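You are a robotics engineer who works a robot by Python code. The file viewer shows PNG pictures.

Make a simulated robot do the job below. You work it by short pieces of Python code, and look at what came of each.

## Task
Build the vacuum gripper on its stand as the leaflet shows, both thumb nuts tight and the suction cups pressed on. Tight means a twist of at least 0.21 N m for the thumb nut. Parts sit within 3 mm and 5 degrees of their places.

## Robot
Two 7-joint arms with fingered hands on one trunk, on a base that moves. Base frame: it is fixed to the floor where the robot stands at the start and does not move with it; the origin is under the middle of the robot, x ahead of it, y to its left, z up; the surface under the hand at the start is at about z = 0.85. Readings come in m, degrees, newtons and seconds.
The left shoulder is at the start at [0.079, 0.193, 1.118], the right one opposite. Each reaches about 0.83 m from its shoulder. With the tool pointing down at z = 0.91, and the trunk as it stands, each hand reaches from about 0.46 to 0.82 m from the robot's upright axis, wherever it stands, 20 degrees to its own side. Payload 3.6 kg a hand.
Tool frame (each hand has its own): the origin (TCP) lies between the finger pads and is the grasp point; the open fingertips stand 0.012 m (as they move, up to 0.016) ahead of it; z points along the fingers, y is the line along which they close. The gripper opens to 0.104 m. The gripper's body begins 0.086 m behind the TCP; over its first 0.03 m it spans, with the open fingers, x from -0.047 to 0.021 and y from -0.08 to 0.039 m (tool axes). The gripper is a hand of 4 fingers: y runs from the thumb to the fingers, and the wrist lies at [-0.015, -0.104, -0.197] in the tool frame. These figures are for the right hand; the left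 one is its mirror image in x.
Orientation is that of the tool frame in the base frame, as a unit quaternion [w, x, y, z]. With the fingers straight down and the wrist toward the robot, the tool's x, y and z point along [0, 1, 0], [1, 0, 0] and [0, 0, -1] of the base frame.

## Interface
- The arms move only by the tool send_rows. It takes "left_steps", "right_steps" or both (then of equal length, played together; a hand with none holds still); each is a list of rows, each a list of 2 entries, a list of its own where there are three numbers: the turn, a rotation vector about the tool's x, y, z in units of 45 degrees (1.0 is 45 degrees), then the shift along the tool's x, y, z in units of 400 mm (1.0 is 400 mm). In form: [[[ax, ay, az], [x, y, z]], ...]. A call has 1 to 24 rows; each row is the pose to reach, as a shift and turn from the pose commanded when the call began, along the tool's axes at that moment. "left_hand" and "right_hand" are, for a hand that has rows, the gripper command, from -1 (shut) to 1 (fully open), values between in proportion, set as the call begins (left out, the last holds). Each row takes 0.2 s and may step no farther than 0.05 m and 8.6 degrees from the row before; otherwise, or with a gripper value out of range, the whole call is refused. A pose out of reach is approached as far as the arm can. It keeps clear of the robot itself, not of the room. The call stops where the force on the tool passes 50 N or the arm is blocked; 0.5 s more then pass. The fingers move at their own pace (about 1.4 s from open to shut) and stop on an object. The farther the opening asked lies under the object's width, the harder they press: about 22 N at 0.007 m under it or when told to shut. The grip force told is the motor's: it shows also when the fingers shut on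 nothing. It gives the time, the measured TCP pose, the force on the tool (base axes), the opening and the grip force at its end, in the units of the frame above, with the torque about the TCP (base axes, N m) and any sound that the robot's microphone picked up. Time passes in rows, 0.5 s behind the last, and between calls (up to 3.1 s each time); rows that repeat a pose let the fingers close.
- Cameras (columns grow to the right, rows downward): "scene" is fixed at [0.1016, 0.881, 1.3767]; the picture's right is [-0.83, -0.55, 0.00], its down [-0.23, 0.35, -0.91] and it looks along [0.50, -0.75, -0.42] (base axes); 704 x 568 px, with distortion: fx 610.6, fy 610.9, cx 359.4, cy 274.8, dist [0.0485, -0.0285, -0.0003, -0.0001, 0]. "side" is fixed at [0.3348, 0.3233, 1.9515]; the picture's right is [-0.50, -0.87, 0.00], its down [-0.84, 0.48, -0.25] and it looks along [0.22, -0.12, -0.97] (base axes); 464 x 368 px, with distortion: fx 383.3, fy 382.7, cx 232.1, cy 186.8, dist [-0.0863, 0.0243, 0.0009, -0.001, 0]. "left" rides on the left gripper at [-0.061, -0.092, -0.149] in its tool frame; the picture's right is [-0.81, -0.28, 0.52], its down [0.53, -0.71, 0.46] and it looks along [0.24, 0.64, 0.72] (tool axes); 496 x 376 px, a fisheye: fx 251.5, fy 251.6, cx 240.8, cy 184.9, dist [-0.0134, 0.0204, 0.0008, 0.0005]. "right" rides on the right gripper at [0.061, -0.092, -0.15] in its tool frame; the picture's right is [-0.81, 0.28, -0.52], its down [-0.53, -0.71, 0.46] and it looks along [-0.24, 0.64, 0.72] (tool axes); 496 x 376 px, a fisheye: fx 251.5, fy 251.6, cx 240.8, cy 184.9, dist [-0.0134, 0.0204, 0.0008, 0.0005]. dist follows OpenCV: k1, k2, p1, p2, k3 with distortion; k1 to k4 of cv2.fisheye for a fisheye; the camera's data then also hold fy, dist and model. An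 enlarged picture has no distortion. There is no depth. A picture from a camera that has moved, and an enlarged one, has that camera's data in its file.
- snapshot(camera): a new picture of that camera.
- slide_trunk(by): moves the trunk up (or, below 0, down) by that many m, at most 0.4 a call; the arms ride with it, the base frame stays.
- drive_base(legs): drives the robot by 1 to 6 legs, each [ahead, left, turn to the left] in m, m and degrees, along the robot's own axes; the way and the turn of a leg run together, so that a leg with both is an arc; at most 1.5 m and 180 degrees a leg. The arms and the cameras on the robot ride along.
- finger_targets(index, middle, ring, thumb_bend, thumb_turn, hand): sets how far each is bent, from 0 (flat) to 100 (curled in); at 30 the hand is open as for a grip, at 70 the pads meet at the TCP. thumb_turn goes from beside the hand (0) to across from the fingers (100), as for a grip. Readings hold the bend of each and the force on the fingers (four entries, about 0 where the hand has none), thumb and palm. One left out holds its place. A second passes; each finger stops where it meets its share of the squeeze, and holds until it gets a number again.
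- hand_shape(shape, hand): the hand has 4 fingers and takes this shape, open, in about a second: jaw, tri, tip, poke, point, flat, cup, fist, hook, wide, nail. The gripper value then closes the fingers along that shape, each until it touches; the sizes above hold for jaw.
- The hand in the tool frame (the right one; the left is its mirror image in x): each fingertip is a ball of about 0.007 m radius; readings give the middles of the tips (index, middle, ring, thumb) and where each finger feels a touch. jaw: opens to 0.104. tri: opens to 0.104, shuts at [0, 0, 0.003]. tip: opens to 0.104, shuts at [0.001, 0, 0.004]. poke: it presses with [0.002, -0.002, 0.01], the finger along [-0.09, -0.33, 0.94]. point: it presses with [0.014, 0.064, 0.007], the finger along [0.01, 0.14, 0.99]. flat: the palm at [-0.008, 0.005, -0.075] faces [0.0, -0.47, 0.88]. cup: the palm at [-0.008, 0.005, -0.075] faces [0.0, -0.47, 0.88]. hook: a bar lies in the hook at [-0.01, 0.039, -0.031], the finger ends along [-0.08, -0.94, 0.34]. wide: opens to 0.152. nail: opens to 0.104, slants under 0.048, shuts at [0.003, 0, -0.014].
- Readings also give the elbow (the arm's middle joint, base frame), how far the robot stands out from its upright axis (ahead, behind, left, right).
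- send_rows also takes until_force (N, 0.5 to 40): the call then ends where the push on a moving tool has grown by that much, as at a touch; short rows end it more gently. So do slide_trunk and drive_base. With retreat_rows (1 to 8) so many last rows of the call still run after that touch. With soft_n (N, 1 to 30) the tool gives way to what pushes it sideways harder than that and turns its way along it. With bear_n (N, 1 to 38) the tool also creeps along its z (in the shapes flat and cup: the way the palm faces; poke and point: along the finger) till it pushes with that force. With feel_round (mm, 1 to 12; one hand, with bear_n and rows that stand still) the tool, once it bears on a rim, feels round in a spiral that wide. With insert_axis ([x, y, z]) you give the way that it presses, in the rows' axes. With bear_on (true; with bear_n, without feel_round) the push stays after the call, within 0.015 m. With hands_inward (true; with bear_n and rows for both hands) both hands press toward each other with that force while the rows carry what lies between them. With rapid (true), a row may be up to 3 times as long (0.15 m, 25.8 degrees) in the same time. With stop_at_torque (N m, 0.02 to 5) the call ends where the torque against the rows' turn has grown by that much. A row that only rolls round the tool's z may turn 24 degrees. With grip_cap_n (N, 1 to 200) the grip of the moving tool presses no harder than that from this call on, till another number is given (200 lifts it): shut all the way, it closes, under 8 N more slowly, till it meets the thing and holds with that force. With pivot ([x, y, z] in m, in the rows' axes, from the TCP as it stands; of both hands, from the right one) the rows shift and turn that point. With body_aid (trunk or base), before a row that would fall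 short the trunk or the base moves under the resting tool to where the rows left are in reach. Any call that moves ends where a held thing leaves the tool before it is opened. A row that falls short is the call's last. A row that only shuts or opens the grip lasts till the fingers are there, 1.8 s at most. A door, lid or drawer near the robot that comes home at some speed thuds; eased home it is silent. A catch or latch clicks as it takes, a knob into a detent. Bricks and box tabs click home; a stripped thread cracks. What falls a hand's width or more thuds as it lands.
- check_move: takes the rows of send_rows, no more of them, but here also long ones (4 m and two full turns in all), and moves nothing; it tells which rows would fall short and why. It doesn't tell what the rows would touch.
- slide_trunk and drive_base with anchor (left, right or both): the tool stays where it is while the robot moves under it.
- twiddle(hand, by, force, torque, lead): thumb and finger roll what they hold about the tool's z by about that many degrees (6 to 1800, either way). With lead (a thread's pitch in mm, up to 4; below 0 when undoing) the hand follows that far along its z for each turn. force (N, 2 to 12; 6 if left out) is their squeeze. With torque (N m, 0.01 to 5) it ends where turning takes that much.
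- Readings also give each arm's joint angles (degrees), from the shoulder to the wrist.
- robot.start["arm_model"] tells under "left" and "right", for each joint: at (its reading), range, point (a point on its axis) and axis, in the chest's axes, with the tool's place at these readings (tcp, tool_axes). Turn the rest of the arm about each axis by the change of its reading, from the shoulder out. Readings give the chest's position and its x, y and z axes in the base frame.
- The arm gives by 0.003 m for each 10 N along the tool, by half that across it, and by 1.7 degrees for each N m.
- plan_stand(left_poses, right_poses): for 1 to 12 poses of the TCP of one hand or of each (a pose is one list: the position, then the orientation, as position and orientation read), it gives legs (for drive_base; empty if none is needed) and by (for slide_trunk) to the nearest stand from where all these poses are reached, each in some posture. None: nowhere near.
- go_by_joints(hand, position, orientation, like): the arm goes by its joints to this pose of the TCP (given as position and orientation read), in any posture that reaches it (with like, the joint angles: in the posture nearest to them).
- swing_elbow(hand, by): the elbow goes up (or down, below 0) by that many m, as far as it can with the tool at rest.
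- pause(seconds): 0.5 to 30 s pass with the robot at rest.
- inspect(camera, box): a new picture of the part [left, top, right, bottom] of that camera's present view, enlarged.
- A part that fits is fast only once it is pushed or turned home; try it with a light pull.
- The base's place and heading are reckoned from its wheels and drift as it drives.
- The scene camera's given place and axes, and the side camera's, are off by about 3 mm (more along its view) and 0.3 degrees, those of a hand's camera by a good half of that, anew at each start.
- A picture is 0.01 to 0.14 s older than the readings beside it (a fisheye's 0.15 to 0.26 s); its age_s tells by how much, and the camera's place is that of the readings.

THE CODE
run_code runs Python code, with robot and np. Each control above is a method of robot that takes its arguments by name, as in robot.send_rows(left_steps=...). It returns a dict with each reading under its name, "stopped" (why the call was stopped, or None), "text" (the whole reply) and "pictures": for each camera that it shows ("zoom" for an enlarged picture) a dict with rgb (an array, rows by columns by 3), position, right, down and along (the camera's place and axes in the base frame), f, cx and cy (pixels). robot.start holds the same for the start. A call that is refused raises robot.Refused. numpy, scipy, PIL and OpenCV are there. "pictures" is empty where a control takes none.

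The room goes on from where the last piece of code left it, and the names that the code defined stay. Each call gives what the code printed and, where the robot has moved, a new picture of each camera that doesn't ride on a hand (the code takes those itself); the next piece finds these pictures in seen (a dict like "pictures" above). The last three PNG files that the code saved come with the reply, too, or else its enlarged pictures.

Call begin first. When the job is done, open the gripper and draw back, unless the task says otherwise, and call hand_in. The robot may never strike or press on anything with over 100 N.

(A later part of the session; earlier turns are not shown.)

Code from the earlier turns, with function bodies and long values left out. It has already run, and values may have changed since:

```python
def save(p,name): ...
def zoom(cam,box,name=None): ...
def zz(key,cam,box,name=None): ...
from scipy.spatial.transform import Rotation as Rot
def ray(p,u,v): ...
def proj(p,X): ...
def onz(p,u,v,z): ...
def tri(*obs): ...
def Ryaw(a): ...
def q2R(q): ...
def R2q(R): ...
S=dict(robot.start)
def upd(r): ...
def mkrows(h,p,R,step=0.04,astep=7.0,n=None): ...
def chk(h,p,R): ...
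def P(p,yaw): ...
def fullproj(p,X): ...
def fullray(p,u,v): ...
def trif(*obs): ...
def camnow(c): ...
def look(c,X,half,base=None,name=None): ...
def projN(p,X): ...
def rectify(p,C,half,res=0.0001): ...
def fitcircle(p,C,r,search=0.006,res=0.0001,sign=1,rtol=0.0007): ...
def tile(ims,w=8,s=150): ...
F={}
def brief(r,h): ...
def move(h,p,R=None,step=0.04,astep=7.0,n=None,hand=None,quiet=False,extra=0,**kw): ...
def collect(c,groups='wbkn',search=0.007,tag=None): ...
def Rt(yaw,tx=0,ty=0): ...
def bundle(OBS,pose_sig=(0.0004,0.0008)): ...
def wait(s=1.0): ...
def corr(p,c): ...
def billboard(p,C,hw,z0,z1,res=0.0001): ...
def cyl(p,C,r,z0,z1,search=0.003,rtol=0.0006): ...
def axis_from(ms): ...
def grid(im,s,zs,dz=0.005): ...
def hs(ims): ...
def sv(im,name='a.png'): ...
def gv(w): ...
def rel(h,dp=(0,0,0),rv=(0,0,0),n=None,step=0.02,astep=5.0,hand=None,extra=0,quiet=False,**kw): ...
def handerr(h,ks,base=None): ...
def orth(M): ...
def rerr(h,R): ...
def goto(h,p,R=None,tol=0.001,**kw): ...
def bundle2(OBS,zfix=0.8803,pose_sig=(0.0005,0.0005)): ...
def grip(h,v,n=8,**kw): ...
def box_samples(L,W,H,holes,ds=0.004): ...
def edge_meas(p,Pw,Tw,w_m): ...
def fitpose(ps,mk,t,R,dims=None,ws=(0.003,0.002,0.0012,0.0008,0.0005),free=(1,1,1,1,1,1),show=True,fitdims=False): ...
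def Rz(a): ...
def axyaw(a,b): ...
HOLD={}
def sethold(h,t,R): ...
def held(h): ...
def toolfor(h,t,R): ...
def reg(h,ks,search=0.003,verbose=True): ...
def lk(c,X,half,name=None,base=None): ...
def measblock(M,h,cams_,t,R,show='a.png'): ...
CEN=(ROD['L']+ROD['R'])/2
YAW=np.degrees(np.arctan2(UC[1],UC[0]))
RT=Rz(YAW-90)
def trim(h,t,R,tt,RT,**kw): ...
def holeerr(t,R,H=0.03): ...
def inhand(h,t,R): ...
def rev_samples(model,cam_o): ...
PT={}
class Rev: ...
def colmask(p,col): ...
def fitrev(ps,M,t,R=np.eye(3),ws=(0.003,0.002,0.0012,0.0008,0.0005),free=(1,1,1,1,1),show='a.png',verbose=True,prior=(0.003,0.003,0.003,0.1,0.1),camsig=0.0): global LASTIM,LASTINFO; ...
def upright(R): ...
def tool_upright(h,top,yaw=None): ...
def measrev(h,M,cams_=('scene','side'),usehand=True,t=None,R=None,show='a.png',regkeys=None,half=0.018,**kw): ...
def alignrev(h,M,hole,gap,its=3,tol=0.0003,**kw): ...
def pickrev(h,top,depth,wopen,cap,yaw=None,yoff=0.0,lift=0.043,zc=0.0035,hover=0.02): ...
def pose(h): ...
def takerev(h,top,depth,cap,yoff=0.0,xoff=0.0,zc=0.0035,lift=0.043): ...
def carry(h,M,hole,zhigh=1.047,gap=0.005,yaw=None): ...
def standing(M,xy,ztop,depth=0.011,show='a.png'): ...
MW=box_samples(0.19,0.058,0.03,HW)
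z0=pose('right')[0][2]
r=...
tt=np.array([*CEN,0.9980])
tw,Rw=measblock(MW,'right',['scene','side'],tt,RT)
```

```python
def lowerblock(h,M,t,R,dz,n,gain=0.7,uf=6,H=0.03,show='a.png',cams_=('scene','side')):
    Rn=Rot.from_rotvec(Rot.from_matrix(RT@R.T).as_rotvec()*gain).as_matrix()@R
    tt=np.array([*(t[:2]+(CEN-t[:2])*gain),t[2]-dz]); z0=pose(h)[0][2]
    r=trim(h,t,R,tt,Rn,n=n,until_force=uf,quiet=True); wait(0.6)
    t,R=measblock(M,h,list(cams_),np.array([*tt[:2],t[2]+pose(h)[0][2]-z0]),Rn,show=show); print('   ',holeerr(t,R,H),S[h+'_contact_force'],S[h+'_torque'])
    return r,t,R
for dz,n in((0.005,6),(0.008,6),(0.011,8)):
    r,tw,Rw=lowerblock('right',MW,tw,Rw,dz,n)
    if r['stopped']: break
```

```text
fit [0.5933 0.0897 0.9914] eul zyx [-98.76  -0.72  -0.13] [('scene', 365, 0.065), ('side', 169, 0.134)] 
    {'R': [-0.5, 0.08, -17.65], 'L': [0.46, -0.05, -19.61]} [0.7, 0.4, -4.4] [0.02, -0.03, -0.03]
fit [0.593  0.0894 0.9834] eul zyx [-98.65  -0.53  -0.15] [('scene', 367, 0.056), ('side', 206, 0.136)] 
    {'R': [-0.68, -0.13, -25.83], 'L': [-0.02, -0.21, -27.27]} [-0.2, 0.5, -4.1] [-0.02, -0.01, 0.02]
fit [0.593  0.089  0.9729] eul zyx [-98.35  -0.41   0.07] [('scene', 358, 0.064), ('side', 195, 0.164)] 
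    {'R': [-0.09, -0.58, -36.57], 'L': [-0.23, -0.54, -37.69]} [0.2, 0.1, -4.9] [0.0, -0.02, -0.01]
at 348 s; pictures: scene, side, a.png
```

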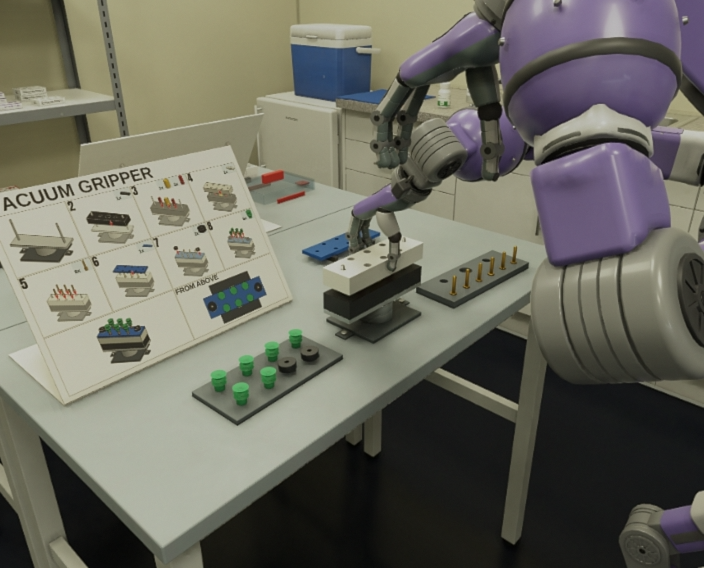

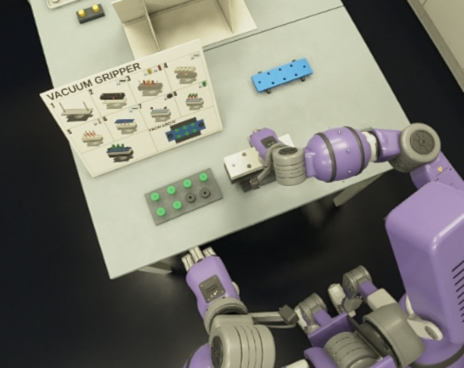

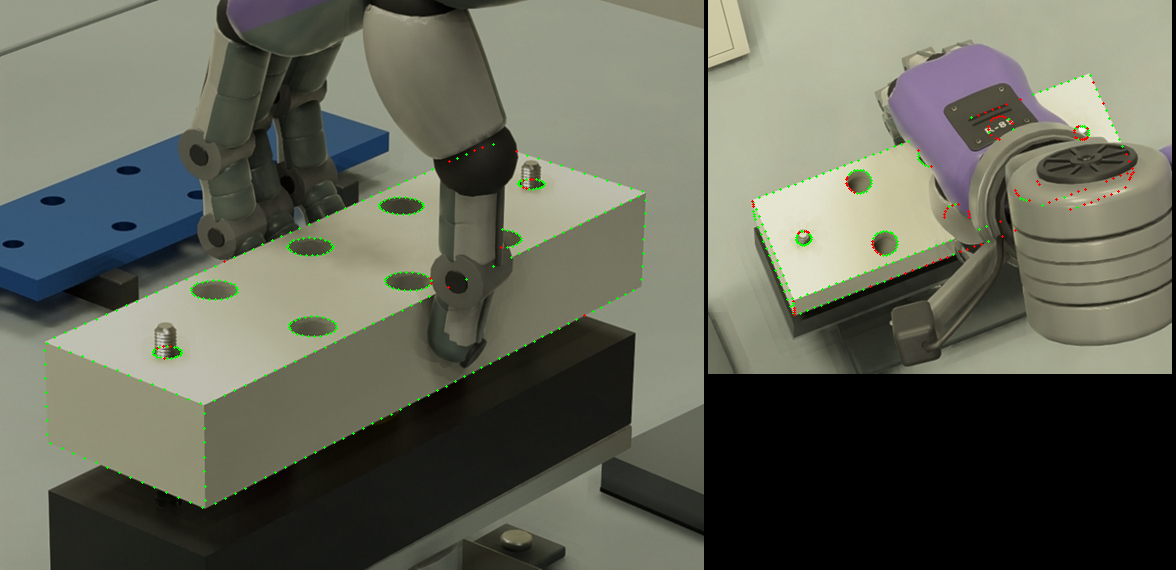

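```python
for dz,n in((0.008,10),(0.010,14)):
    r,tw,Rw=lowerblock('right',MW,tw,Rw,dz,n,uf=7)
    if r['stopped']: break
```

```text
fit [0.5933 0.0895 0.9653] eul zyx [-97.95   0.21   0.02] [('scene', 356, 0.065), ('side', 208, 0.15)] 
    {'R': [0.73, 0.13, -45.02], 'L': [-0.51, 0.33, -44.44]} [-0.4, -0.2, -3.8] [0.01, 0.04, -0.02]
right t=354.2 stop=stopped in row 14 (right hand): the force on the tool changed by as much as was asked; the commanded pose now lies on the row's line, as far along as the tool got p=[0.5948 0.0888 0.9497] F=[1.0, 0.2, -1.8] T=[0.05, 0.03, 0.06] w=0.0472 gf=21.5
fit [0.5937 0.0893 0.9584] eul zyx [-98.32  -0.02   0.  ] [('scene', 354, 0.064), ('side', 205, 0.135)] 
    {'R': [0.59, -0.12, -51.53], 'L': [0.38, -0.06, -51.58]} [-0.6, 0.5, -1.5] [0.02, 0.02, 0.01]
at 355 s; pictures: scene, side, a.png
```

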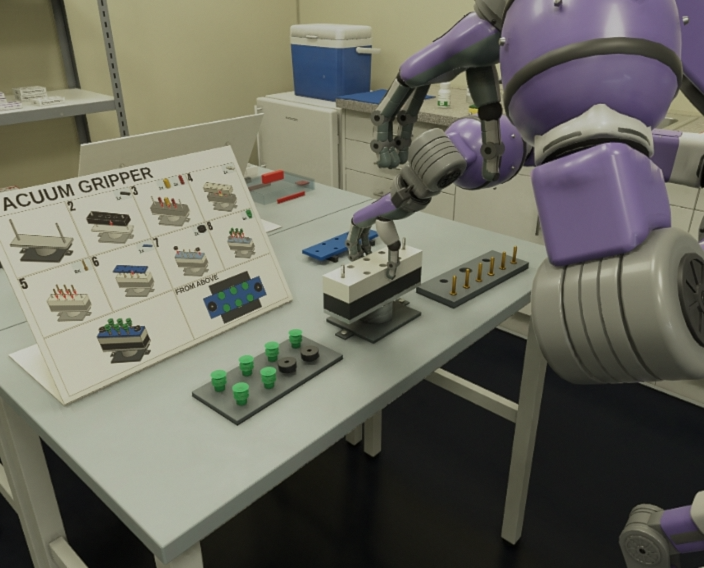

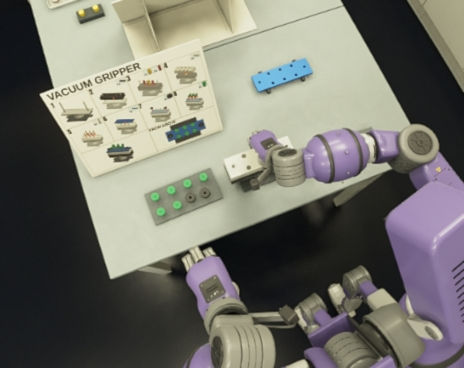

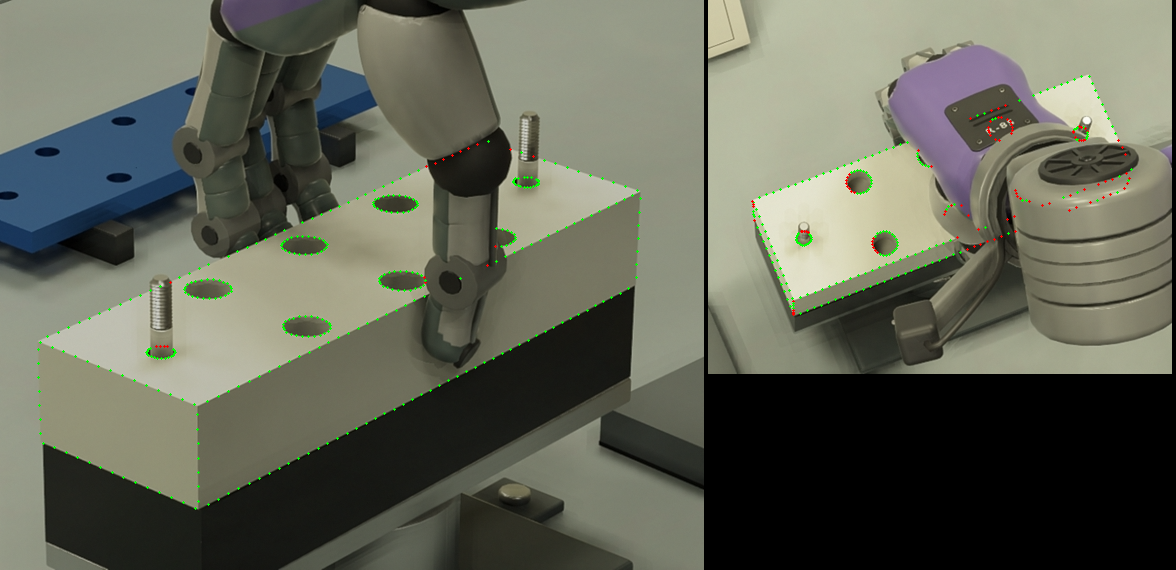

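```python
rel('right',[-0.0003,0,0],n=1,quiet=True)
grip('right',gv(0.080),n=5)
rel('right',[0,0,0.09],step=0.02,quiet=True)
move('right',[0.52,-0.10,1.04],YAW,quiet=True)
upd(robot.hand_shape(shape='tip',hand='right'))
tW,RW=measblock(MW,'right',['scene','side'],tw,Rw); print(holeerr(tW,RW))
# object x points to the robot's right, object y points away
HOLES={}
for nm,(x,y) in {'fr':(.04,.018),'nr':(.04,-.018),'fm':(0,.018),'nm':(0,-.018),'fl':(-.04,.018),'nl':(-.04,-.018)}.items():
    HOLES[nm]=tW+RW@[x,y,0]; F['w'+nm]=[HOLES[nm].copy(),0.0064,1]
print(HOLES)
for nm in HOLES:
    o=fitcircle(lk('side',[HOLES[nm]],0.02),HOLES[nm],0.0064,search=0.002); o2=fitcircle(lk('scene',[HOLES[nm]],0.02),HOLES[nm],0.0064,search=0.002); print(nm,np.round((o['X']-HOLES[nm])*1000,2),np.round((o2['X']-HOLES[nm])*1000,2))
# empty tray holes as landmarks
for k,r_ in(('r0',0.0082),('y',0.0127),('r1',0.0082)):
    c=np.array([*PT[k][:2],0.864]); a=lk('side',[c],0.02); b=lk('scene',[c],0.02); o=fitcircle(a,c,r_,search=0.002); o2=fitcircle(b,c,r_,search=0.002)
    X=tri((a,*proj(a,o['X'])),(b,*proj(b,o2['X']))); print(k,X,o['r'],o['q'],o2['r'],o2['q']); F['t'+k]=[X[0],o['r'],1]
```

```text
right t=358.0 stop=None p=[0.5942 0.0897 0.9497] F=[-1.0, -0.7, 1.2] T=[0.01, -0.01, -0.01] w=0.0796 gf=0.0 ff [0.0, 0.0, 0.0, 0.0, 0.0, 0.0]
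fit [0.5933 0.0898 0.9585] eul zyx [-98.79  -0.03   0.01] [('scene', 385, 0.041), ('side', 308, 0.128)] 
{'R': [-0.41, 0.48, -51.48], 'L': [0.64, 0.34, -51.56]}
{'fr': array([0.605 , 0.0475, 0.9585]), 'nr': array([0.5694, 0.053 , 0.9585]), 'fm': array([0.6111, 0.087 , 0.9585]), 'nm': array([0.5755, 0.0925, 0.9585]), 'fl': array([0.6172, 0.1266, 0.9585]), 'nl': array([0.5816, 0.1321, 0.9585])}
fr [-0.17 -0.16  0.  ] [-0.17  0.19  0.  ]
nr [-0.16 -0.16  0.  ] [-0.1   0.11  0.  ]
fm [-0.15 -0.16  0.  ] [-0.15  0.15  0.  ]
nm [-0.13 -0.16  0.  ] [-0.08  0.07  0.  ]
fl [-0.13 -0.15  0.  ] [-0.13  0.11  0.  ]
nl [-0.14 -0.17  0.  ] [-0.06  0.04  0.  ]
r0 (array([ 0.5473, -0.0888,  0.8645]), [0.0, 0.0]) 0.008450783679355336 1.0 0.008435757075120232 1.0
y (array([ 0.5329, -0.1572,  0.8645]), [0.0, 0.0]) 0.012941006371802804 1.0 0.012928024094376668 0.9
r1 (array([ 0.5178, -0.2252,  0.8649]), [0.4, 0.4]) 0.007669797090262569 0.4 0.008432340450047702 1.0
at 368 s; pictures: scene, side, a.png
```

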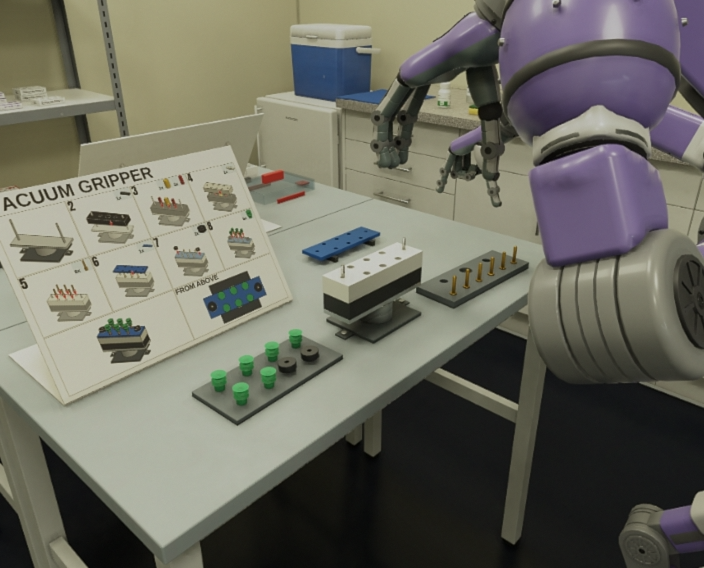

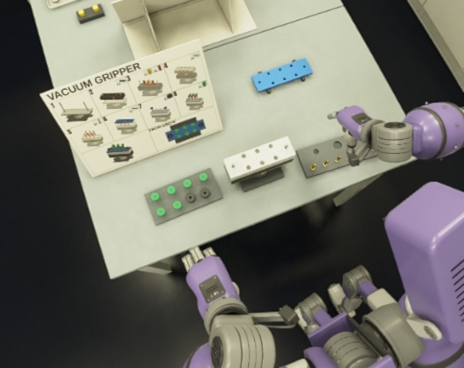

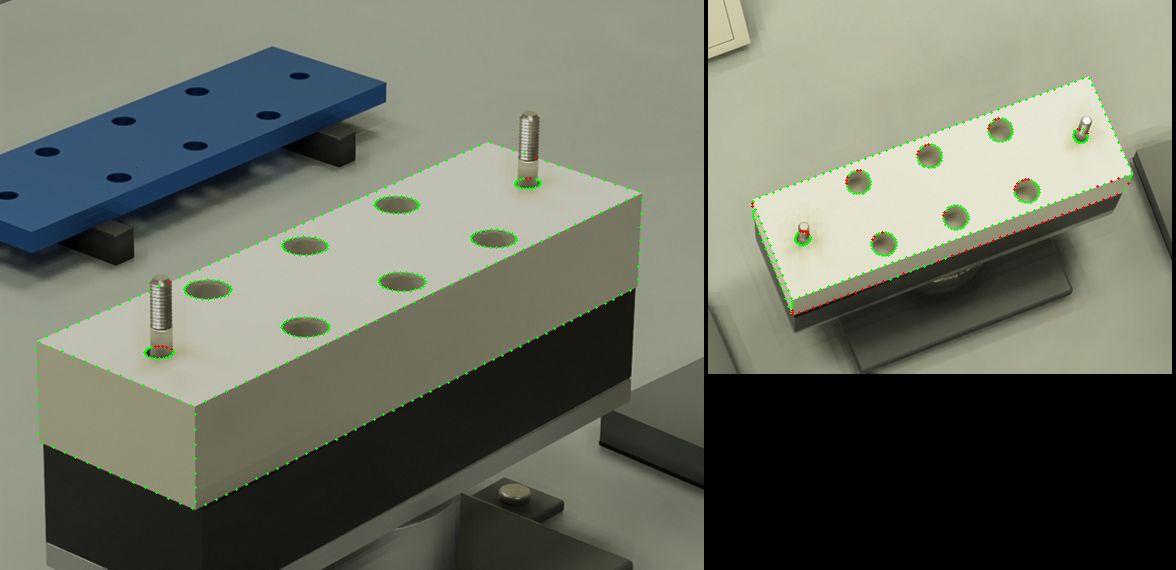

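```python
F['tr1']=[2*F['ty'][0]-F['tr0'][0],0.00845,1]
for nm in HOLES: HOLES[nm]+=[-0.00013,0,0]; F['w'+nm][0]=HOLES[nm].copy()
MS=Rev([(0,0),(1.9,0),(3.5,-2.6),(3.5,-34.5),(6,-34.5),(6,-44),(5,-45),(0,-45)],crease=(1,),col='brass')
h='right'
move(h,[*PT['s0'][:2],0.97],YAW,hand=gv(0.018),quiet=True)
goto(h,PT['s0']+[0,0,0.018],YAW)
TK=['tr0','ty','tr1']+[k for k in F if k[0]=='b']
reg(h,TK)
ps=[lk(c,[PT['s0'],PT['s0']-[0,0,0.036]],0.012) for c in('scene','right','side')]
t,R=fitrev(ps,MS.upto(0.036),PT['s0'],show='a.png',ws=(0.0015,0.001,0.0005),free=(1,1,1,0,0))
sv(hs([grid(*billboard(p,t,0.009,t[2]-0.045,t[2]+0.008)[:3]) for p in ps[:2]]+[lk('right',[t],0.04)['rgb']]),'b.png')
print(S['right_fingertips'])
```

```text
right t=374.7 stop=None p=[ 0.5083 -0.0515  0.9175] F=[-0.3, -0.3, 1.5] T=[-0.02, -0.03, 0.01] w=0.0176 gf=0.1 perr [-0.  -1.3 -1.4] rerr [ 0.36  0.24 -0.53]
reg right [-0.38  0.71  0.5 ] 7 res [0.21, 0.15, 0.09, 0.08, 0.12, 0.05, 0.57]
rev top [ 0.5084 -0.0497  0.9012] bot [ 0.5084 -0.0497  0.8562] tilt [0. 0.] [('scene', 113, 121, 0.09), ('right', 99, 115, 0.06), ('side', 91, 117, 0.14)]
[[-0.0001, 0.0151, 0.0035], [-0.0093, -0.0047, -0.047], [-0.025, -0.0069, -0.0549], [-0.0003, -0.0166, 0.0029]]
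at 375 s; pictures: scene, side, a.png, b.png
```

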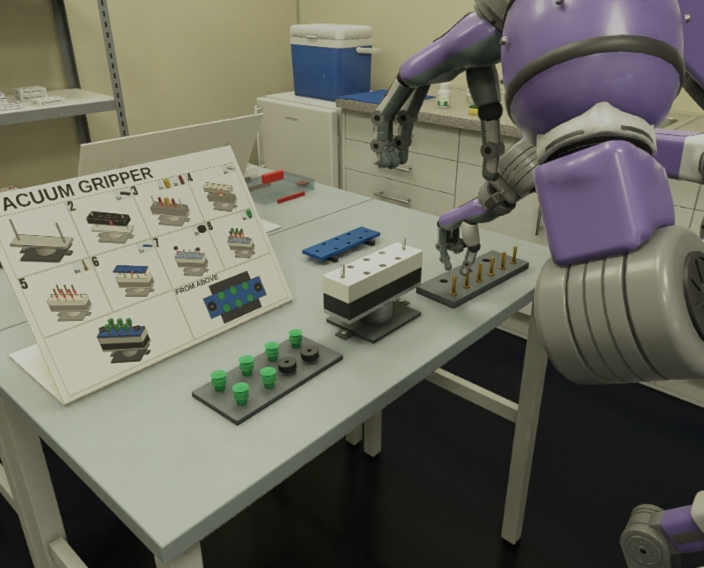

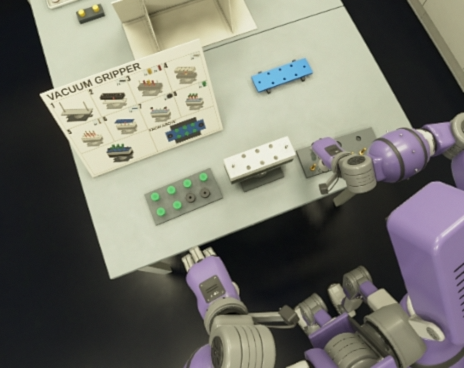

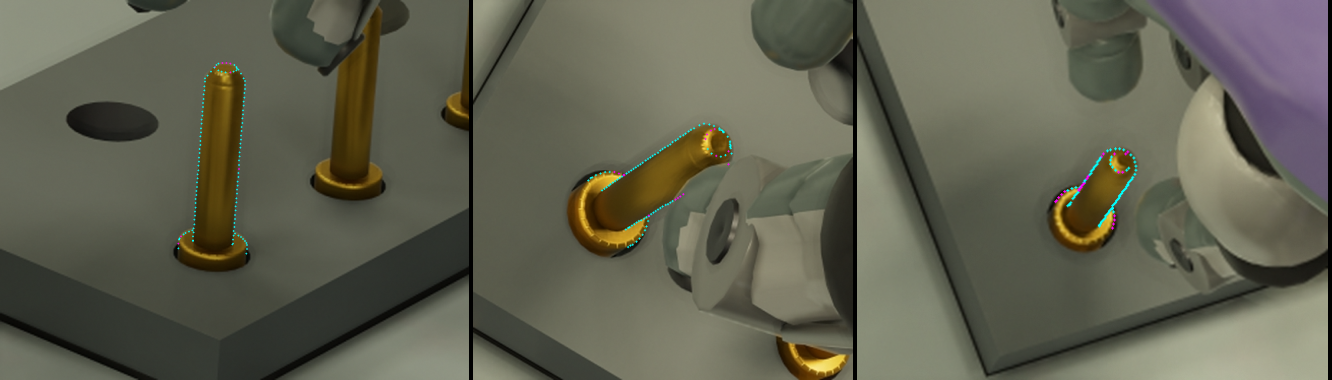

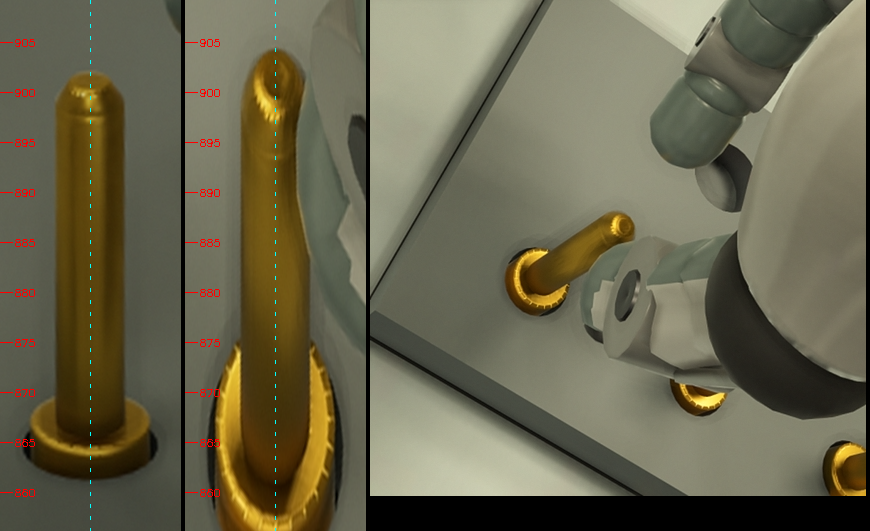

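```python
PT['s0']=t.copy()
def takerev(h,top,depth,cap,regkeys,yoff=0.0,xoff=0.0,zc=0.0033,lift=0.043,ng=6):
    p,Rt_=pose(h); g=np.array(top)+Rt_@[xoff,yoff,0]+[0,0,-depth+zc]
    d=g-p; rel(h,[d[0],d[1],d[2]*0.3],n=2,quiet=True); r=rel(h,[0,0,d[2]*0.7],n=5,until_force=5,quiet=True)
    if r['stopped']: return False
    for i in range(3):
        wait(0.7); reg(h,regkeys,verbose=False); d=g-pose(h)[0]; print('  grasp err',np.round(-d*1000,2))
        if np.hypot(*d[:2])<0.0007 or i==2: break
        rel(h,d*0.75,n=1,quiet=True)
    sethold(h,np.array(top),np.eye(3))
    grip(h,-1,n=ng,grip_cap_n=cap); print(S[h+'_fingertips'][0],S[h+'_fingertips'][3])
    r=rel(h,[0,0,0.014],n=7,until_force=8,quiet=True)
    if r['stopped']: return False
    rel(h,[0,0,lift-0.014],n=4,quiet=True); wait(0.8); return True
ok=takerev(h,PT['s0'],0.009,8,TK,yoff=0.0004); print(ok,brief(S,h))
t,R=measrev(h,MS.upto(0.036),regkeys=TK,half=0.014); print(HOLD[h][0])
ps=[lk(c,[t,t-[0,0,0.045]],0.015) for c in('scene','right')]
sv(hs([grid(*billboard(p,t,0.012,t[2]-0.055,t[2]+0.008)[:3]) for p in ps]),'b.png')
```

```text
grasp err [0.39 1.06 0.42]
  grasp err [ 0.11 -0.36  0.78]
right t=380.7 stop=None p=[ 0.5083 -0.0504  0.8956] F=[0.1, -0.1, 0.3] T=[-0.02, 0.0, 0.02] w=0.0033 gf=3.1 ff [3.4, 0.0, 0.1, 0.0, 3.3, 0.0]
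[0.0006, 0.0083, 0.0038] [-0.0004, -0.0097, 0.0035]
True t=384.6 stop=None p=[ 0.5086 -0.0496  0.9378] F=[0.7, 1.2, 0.1] T=[-0.01, -0.04, -0.01] w=0.0032 gf=3.5
rev top [ 0.5076 -0.0508  0.9438] bot [ 0.5079 -0.0499  0.8988] tilt [-0.43 -1.13] [('scene', 76, 100, 0.09), ('side', 48, 74, 0.17), ('right', 46, 54, 0.08)]
[-0.0008 -0.0008 -0.0052]
at 385 s; pictures: scene, side, a.png, b.png
```

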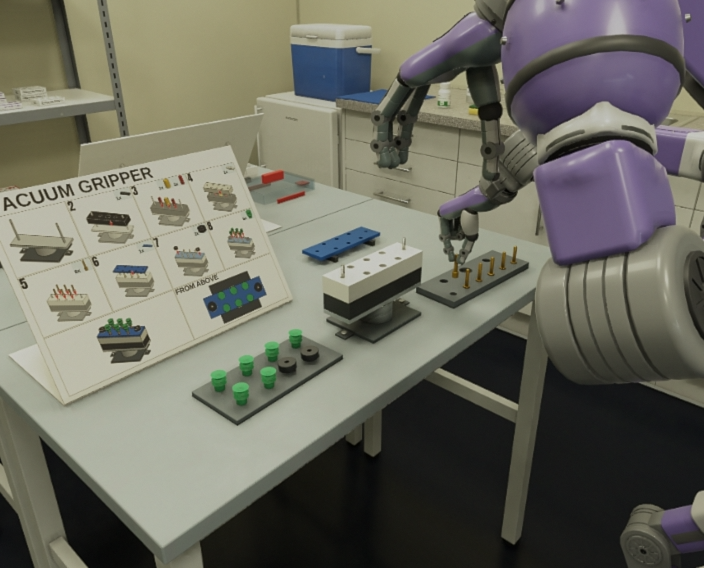

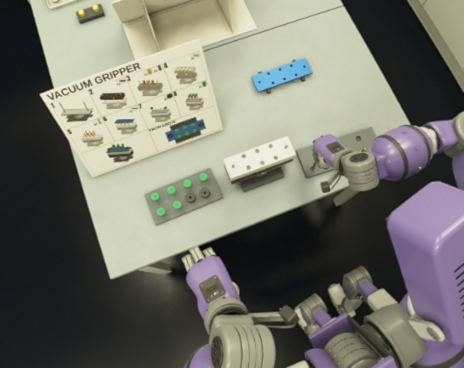

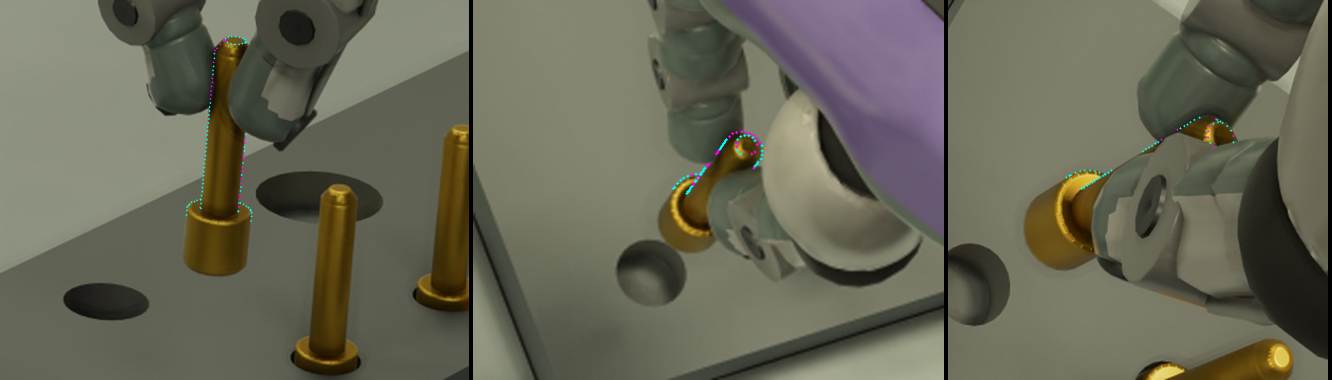

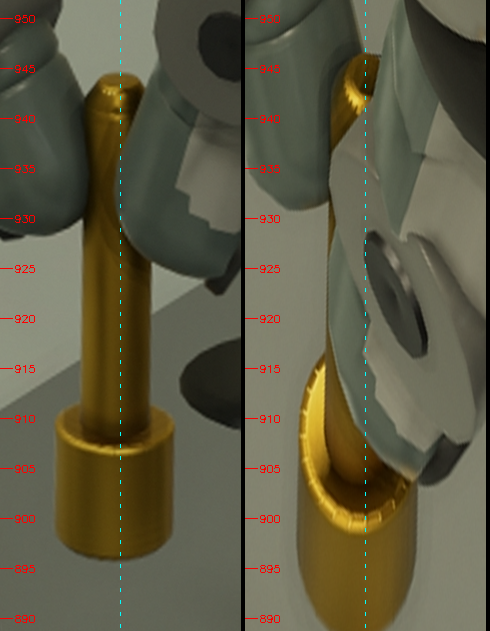

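```python
MS=Rev([(0,0),(1.9,0),(3.5,-2.6),(3.5,-34.5),(5.5,-34.5),(6,-35),(6,-44.8),(5.3,-45.5),(0,-45.5)],crease=(),col='brass')
t,R=measrev(h,MS,regkeys=TK,half=0.014,show=False,ws=(0.0015,0.001,0.0005))
def alignrev(h,M,hole,gap,its=4,tol=0.0004,ttol=1.5,**kw):
    top=np.array(hole)+[0,0,gap+M.L]
    for i in range(its):
        t,R=measrev(h,M,verbose=False,**kw); bot=t-R[:,2]*M.L; e=bot-hole; tl=np.degrees(np.hypot(*R[:2,2]))
        print('   bottom err',np.round(e*1000,2),'tilt',np.round(np.degrees(R[:2,2]),1),LASTINFO)
        if (np.hypot(*e[:2])<tol and tl<ttol and e[2]<gap+0.0015) or i==its-1: break
        dR=upright(R) if tl>ttol*0.6 else np.eye(3)
        g=1.0 if np.hypot(*e[:2])>0.002 else 0.7
        nb=np.array([*(bot[:2]-e[:2]*g),hole[2]+gap])
        trim(h,bot,R,nb,dR@R,n=2,quiet=True); wait(0.8)
    return t,R
todo=['fr','nr','fm','nm','fl','nl']
def freekeys(nm): return ['w'+k for k in todo if k!=nm]+[k for k in F if k[0]=='b']
nm='fr'; hole=HOLES[nm]
r=carry(h,MS,hole,zhigh=1.06,gap=0.003)
t,R=alignrev(h,MS,hole,0.002,regkeys=freekeys(nm),cams_=('scene',),half=0.014)
```

```text
rev top [ 0.5073 -0.0503  0.9442] bot [ 0.5078 -0.0499  0.8987] tilt [-0.69 -0.58] [('scene', 93, 135, 0.13), ('side', 76, 85, 0.1), ('right', 53, 65, 0.06)]
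   bottom err [-2.34  0.57  7.31] tilt [ 5.  -1.1] [('scene', 108, 134, 0.12), ('right', 65, 82, 0.08)]
   bottom err [ 2.35 -2.07  1.3 ] tilt [-1.9  1.3] [('scene', 105, 134, 0.1), ('right', 50, 61, 0.09)]
   bottom err [-1.07  1.98  1.77] tilt [ 0.4 -1.2] [('scene', 110, 135, 0.11), ('right', 50, 61, 0.1)]
   bottom err [1.23 0.21 2.27] tilt [-1.3 -0.2] [('scene', 96, 130, 0.12), ('right', 48, 60, 0.06)]
at 396 s; pictures: scene, side, a.png
```

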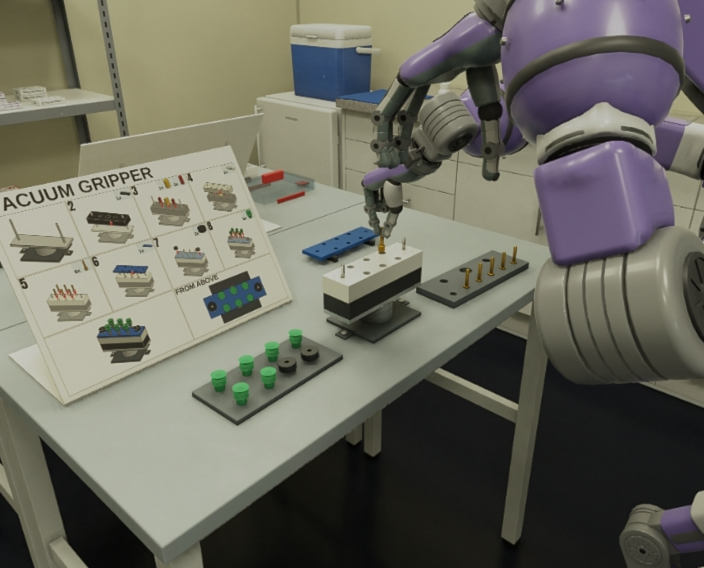

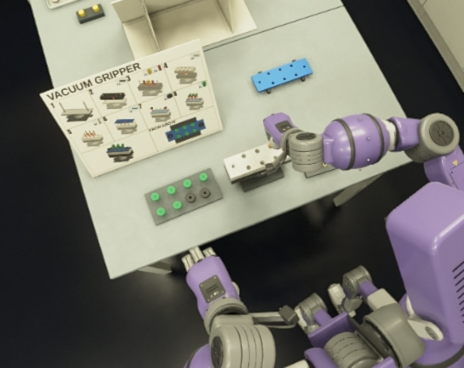

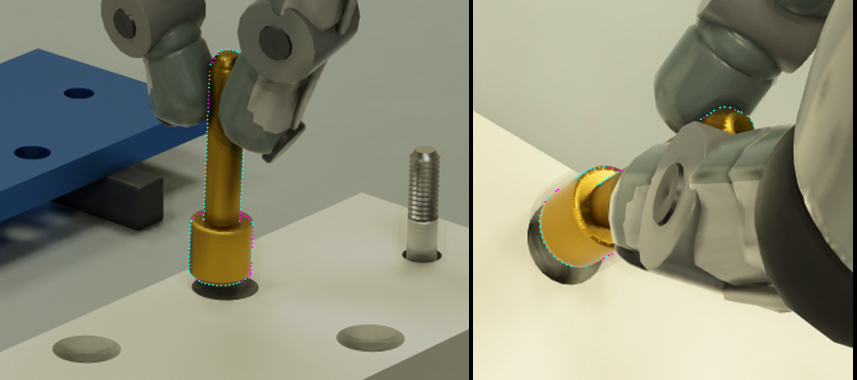

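```python
def err(M,hole,**kw):
    t,R=measrev(h,M,verbose=False,**kw); e=t-R[:,2]*M.L-hole
    print('   t',S['t'],'bottom err',np.round(e*1000,2),'tilt',np.round(np.degrees(R[:2,2]),1),'tcp',np.round((pose(h)[0]-hole)*1000,1),[i[1:] for i in LASTINFO]); return e,t,R
kw=dict(regkeys=freekeys(nm),cams_=('scene',),half=0.014,ws=(0.002,0.0012,0.0008,0.0005))
for i in range(3):
    wait(0.5); e,t,R=err(MS,hole,**kw)
for i in range(3):
    rel(h,[-e[0]*0.8,-e[1]*0.8,0.001-e[2]],n=1,quiet=True); wait(0.6); e,t,R=err(MS,hole,**kw)
    if np.hypot(*e[:2])<0.0004: break
```

```text
t 396.6 bottom err [1.21 0.19 2.21] tilt [-1.3 -0.2] tcp [ 0.9  1.1 42.4] [(96, 129, 0.12), (47, 59, 0.07)]
   t 397.1 bottom err [1.21 0.2  2.19] tilt [-1.3 -0.3] tcp [ 0.9  1.1 42.4] [(97, 128, 0.1), (47, 62, 0.07)]
   t 397.6 bottom err [1.21 0.24 2.23] tilt [-1.3 -0.3] tcp [ 0.9  1.1 42.4] [(99, 130, 0.12), (48, 58, 0.07)]
   t 398.6 bottom err [ 0.26 -0.14  1.71] tilt [-1.5 -0.1] tcp [-0.1  0.5 41.5] [(108, 133, 0.1), (56, 65, 0.11)]
at 399 s; pictures: scene, side, a.png
```

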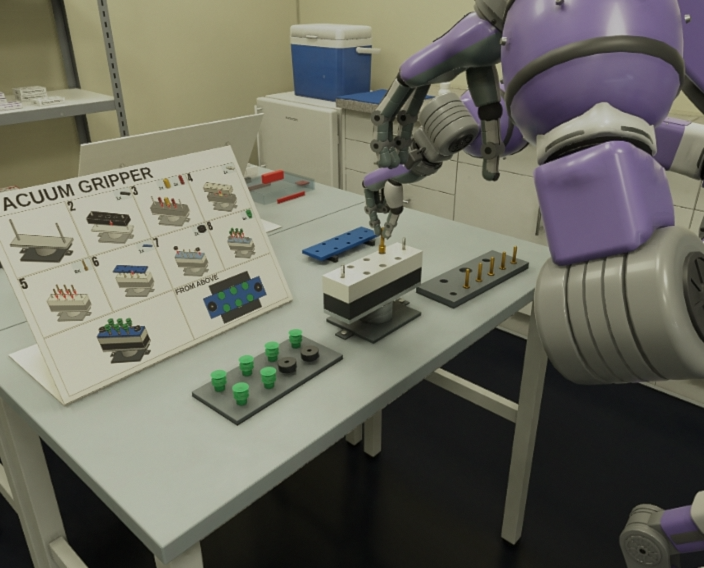

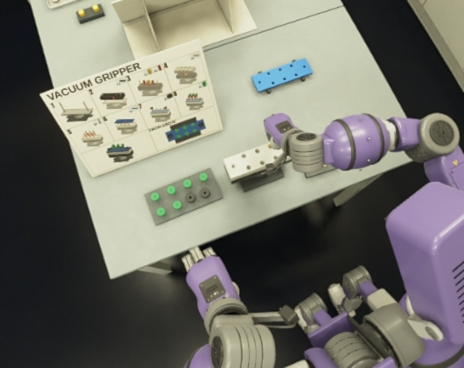

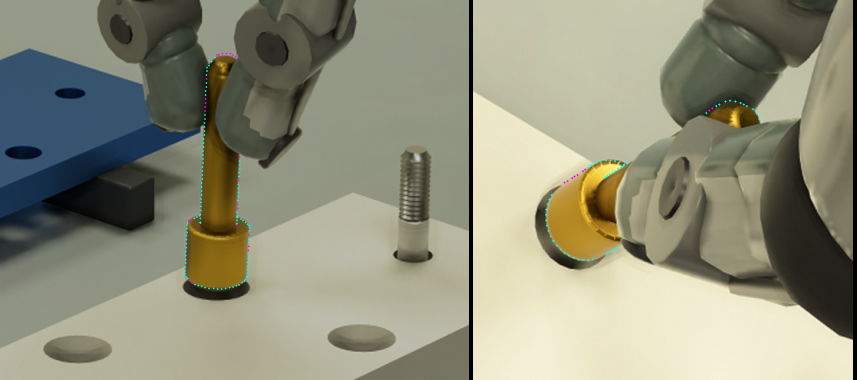

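```python
MS=Rev([(0,0),(1.9,0),(3.5,-2.4),(3.5,-34),(5.5,-34),(6,-34.5),(6,-44.3),(5.3,-45),(0,-45)],crease=(),col='brass')
r=rel(h,[-0.0001,0,-0.005],n=5,until_force=3); wait(0.5)
e,t,R=err(MS.upto(0.039),hole,**kw); print(S[h+'_finger forces'])
```

```text
right t=399.9 stop=None p=[0.6049 0.0479 0.9941] F=[-1.1, -1.1, -0.2] T=[0.04, 0.01, -0.01] w=0.0026 gf=3.6
   t 400.4 bottom err [ 0.18 -0.73 -4.11] tilt [-2.7  0.8] tcp [-1.1  0.9 35.5] [(86, 95, 0.07), (35, 39, 0.06)]
[3.2, 0.0, 0.0, 0.1, 3.1, 0.0]
at 400 s; pictures: scene, side, a.png
```

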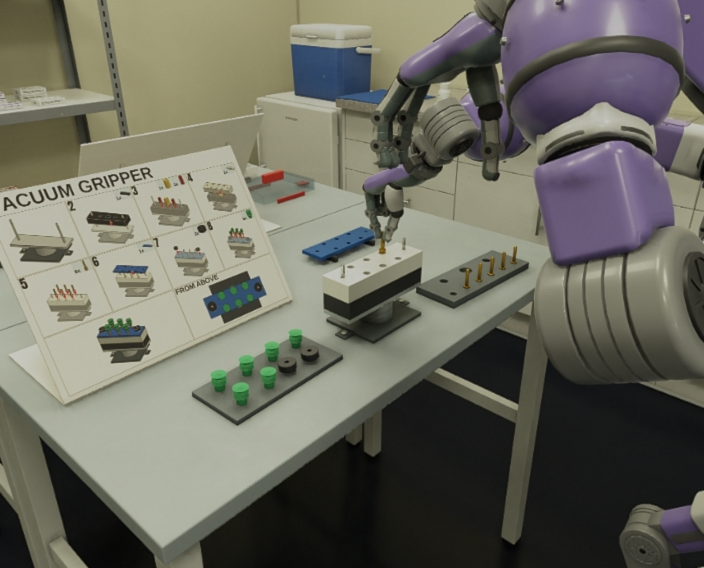

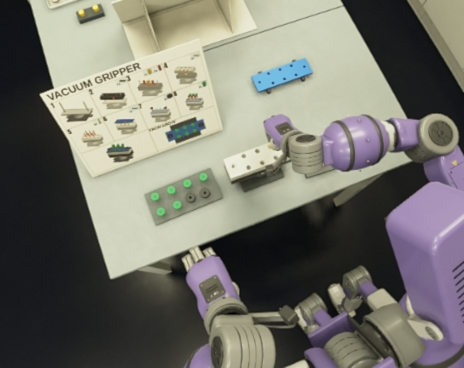

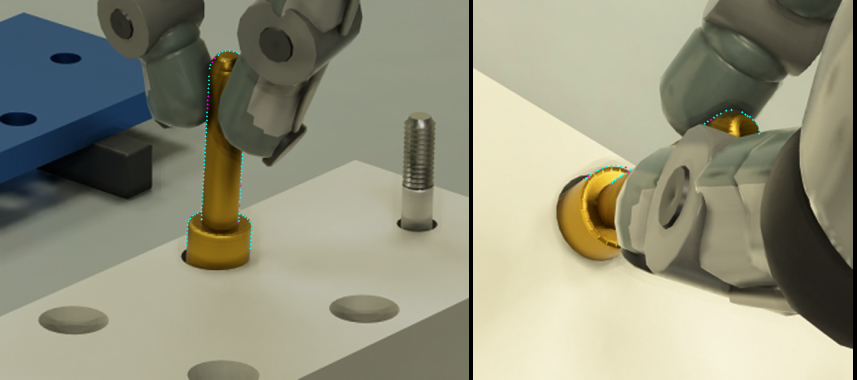

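```python
d=hole[:2]-t[:2]
r=rel(h,[d[0]*0.8,d[1]*0.8,-0.0068],n=7,until_force=3); wait(0.5)
e,t,R=err(MS.upto(0.033),hole,**kw)
grip(h,gv(0.018),n=4)
rel(h,[0,0,0.06],step=0.015,quiet=True)
move(h,[*PT['s1'][:2],1.04],YAW,quiet=True); wait(0.5)
def standstem(nm,show='b.png'):
    t=HOLES[nm]+[0,0,0.034]; ps=[lk(c,[t,HOLES[nm]],0.012) for c in('scene','side')]
    t,R=fitrev(ps,MS.upto(0.03),t,show=show,verbose=False,ws=(0.002,0.001,0.0005),prior=(0.0005,0.0005,0.003,0.02,0.02)); print(nm,'top rel hole',np.round((t-HOLES[nm])*1000,2),'tilt',np.round(np.degrees(R[:2,2]),1),LASTINFO); return t
standstem(nm)
```

```text
right t=402.3 stop=None p=[0.6058 0.0495 0.9878] F=[-0.3, -0.2, -0.1] T=[-0.02, -0.03, -0.01] w=0.0026 gf=3.8
   t 402.8 bottom err [  1.17  -0.6  -10.05] tilt [-0.6  1.2] tcp [ 1.2  1.3 29.6] [(58, 68, 0.11), (20, 22, 0.03)]
right t=404.8 stop=None p=[0.6059 0.0494 0.9878] F=[0.6, 0.1, -0.6] T=[0.02, 0.0, 0.0] w=0.0163 gf=0.1 ff [0.0, 0.0, 0.0, 0.0, 0.0, 0.0]
right t=407.5 stop=None p=[ 0.5006 -0.0906  1.0433] F=[0.0, -0.2, 0.7] T=[-0.02, -0.02, 0.05] w=0.0163 gf=0.0 err 3.9mm 0.36deg
fr top rel hole [ 0.27  0.4  33.37] tilt [-2.1  2.7] [('scene', 76, 83, 0.11), ('side', 69, 81, 0.1)]
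at 408 s; pictures: scene, side, a.png, b.png
```

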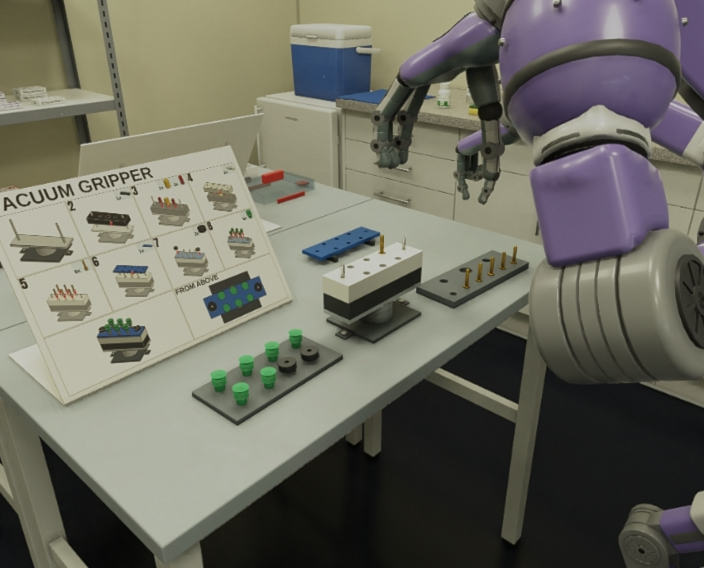

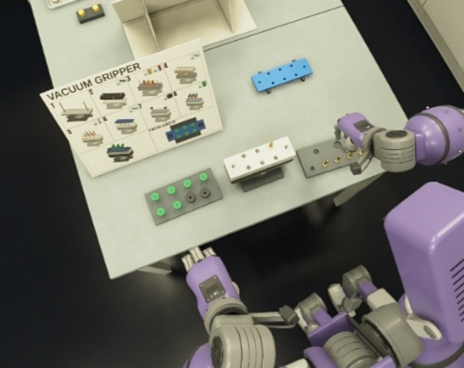

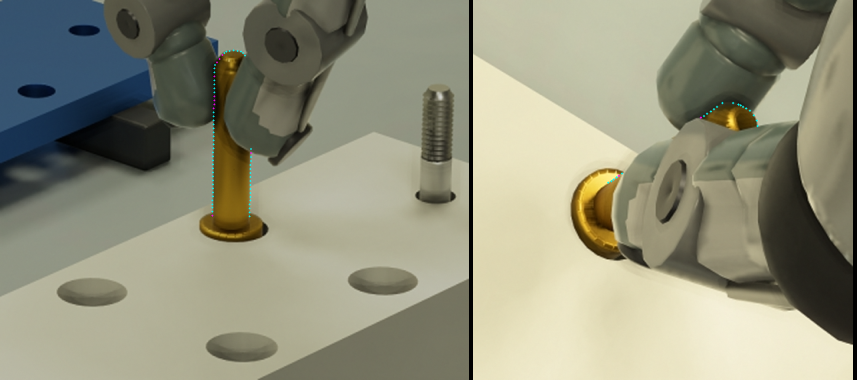

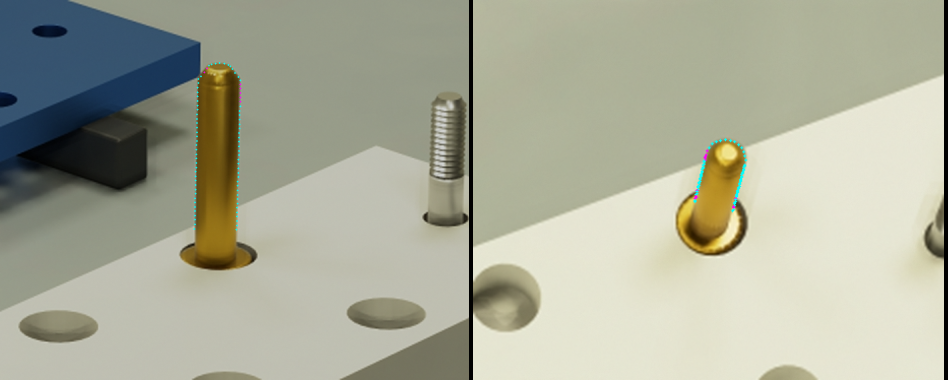

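```python
def pickstem(k):
    move(h,[*PT[k][:2],0.965],YAW,hand=gv(0.018),quiet=True)
    move(h,PT[k]+[0,0,0.019],YAW,quiet=True,step=0.015); wait(0.8)
    reg(h,TK,verbose=False)
    ps=[lk(c,[PT[k],PT[k]-[0,0,0.036]],0.012) for c in('scene','right','side')]
    t,R=fitrev(ps,MS.upto(0.036),PT[k],show=False,ws=(0.0015,0.001,0.0005),free=(1,1,1,0,0))
    assert np.linalg.norm(t-PT[k])<0.002
    PT[k]=t
    assert takerev(h,PT[k],0.009,8,TK,yoff=0.0004)
    t,R=measrev(h,MS,regkeys=TK,half=0.014,show='c.png')
    assert t[2]>0.94 and S[h+'_gripper_force']>2 and LASTINFO[0][1]>60
def setstem(nm):
    hole=HOLES[nm]; kw=dict(regkeys=freekeys(nm),cams_=('scene',),half=0.014)
    r=carry(h,MS,hole,zhigh=1.062,gap=0.001); assert not r['stopped']
    for i in range(8):
        e,t,R=err(MS,hole,**kw); tl=np.degrees(np.hypot(*R[:2,2]))
        assert LASTINFO[0][1]>50
        if np.hypot(*e[:2])<0.00045 and e[2]<0.0028 and tl<4: break
        if tl>3: trim(h,t-R[:,2]*MS.L,R,hole+[0,0,0.003],Rot.from_rotvec(Rot.from_matrix(upright(R)).as_rotvec()*0.7).as_matrix()@R,n=3,quiet=True); wait(1.0)
        else: rel(h,[-e[0]*0.8,-e[1]*0.8,0.0015-e[2]],n=1 if e[2]<0.004 else 2,quiet=True); wait(0.8)
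    else: print('not aligned'); return False
    r=rel(h,[-e[0]*0.5,-e[1]*0.5,-0.0035-e[2]],n=5,until_force=3,quiet=True); wait(0.5)
    e,t,R=err(MS.upto(0.039),hole,**kw)
    if e[2]>-0.0022 or np.hypot(*e[:2])>0.0015: print('not in'); return False
    d=hole[:2]-t[:2]
    r=rel(h,[d[0]*0.7,d[1]*0.7,-0.011-e[2]],n=7,until_force=3,quiet=True); wait(0.5)
    e,t,R=err(MS.upto(0.033),hole,**kw)
    if e[2]>-0.008: print('not deep'); return False
    grip(h,gv(0.018),n=4)
    rel(h,[0,0,0.06],step=0.015,quiet=True)
    move(h,[0.50,-0.12,1.045],YAW,quiet=True); wait(0.5)
    t=standstem(nm); todo.remove(nm); return abs(t[2]-hole[2]-0.0334)<0.001
todo.remove('fr')
pickstem('s1'); print(setstem('nr'))
```

```text
rev top [ 0.5004 -0.0893  0.901 ] bot [ 0.5004 -0.0893  0.856 ] tilt [0. 0.] [('scene', 103, 113, 0.1), ('right', 112, 118, 0.03), ('side', 83, 109, 0.15)]
  grasp err [-0.38  1.05 -0.27]
  grasp err [ 0.31  0.79 -0.45]
  grasp err [0.27 0.41 0.87]
right t=418.0 stop=None p=[ 0.5018 -0.0881  0.8955] F=[1.3, 0.4, -0.2] T=[0.01, 0.02, 0.02] w=0.0007 gf=8.2 ff [7.5, 0.1, 0.1, 0.0, 7.2, 0.0]
[0.0014, 0.0069, 0.0037] [0.0004, -0.0087, 0.0023]
rev top [ 0.5006 -0.0909  0.9446] bot [ 0.4984 -0.0892  0.8997] tilt [ 2.77 -2.18] [('scene', 91, 130, 0.13), ('side', 62, 82, 0.14), ('right', 54, 55, 0.06)]
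right t=425.2 stop=stopped in row 5 (right hand): the held thing left the tool; the commanded pose is now the measured one p=[0.5693 0.0564 1.0606] F=[-0.4, -0.5, -0.5] T=[0.02, 0.0, -0.03] w=0.0 gf=6.1 SOUND [('heard', 'thud')] err 1.0mm 0.35deg
   t 430.4 bottom err [-1.2   1.33  4.63] tilt [-0.1 -0.1] tcp [-1.1  2.9 44.5] [(0, 0, None), (0, 0, None)]
Traceback (most recent call last):
  File "code67", line 35, in <module>
    pickstem('s1'); print(setstem('nr'))
                          ~~~~~~~^^^^^^
  File "code67", line 18, in setstem
    assert LASTINFO[0][1]>50
           ^^^^^^^^^^^^^^^^^
AssertionError
at 433 s; pictures: scene, side, c.png, a.png
```

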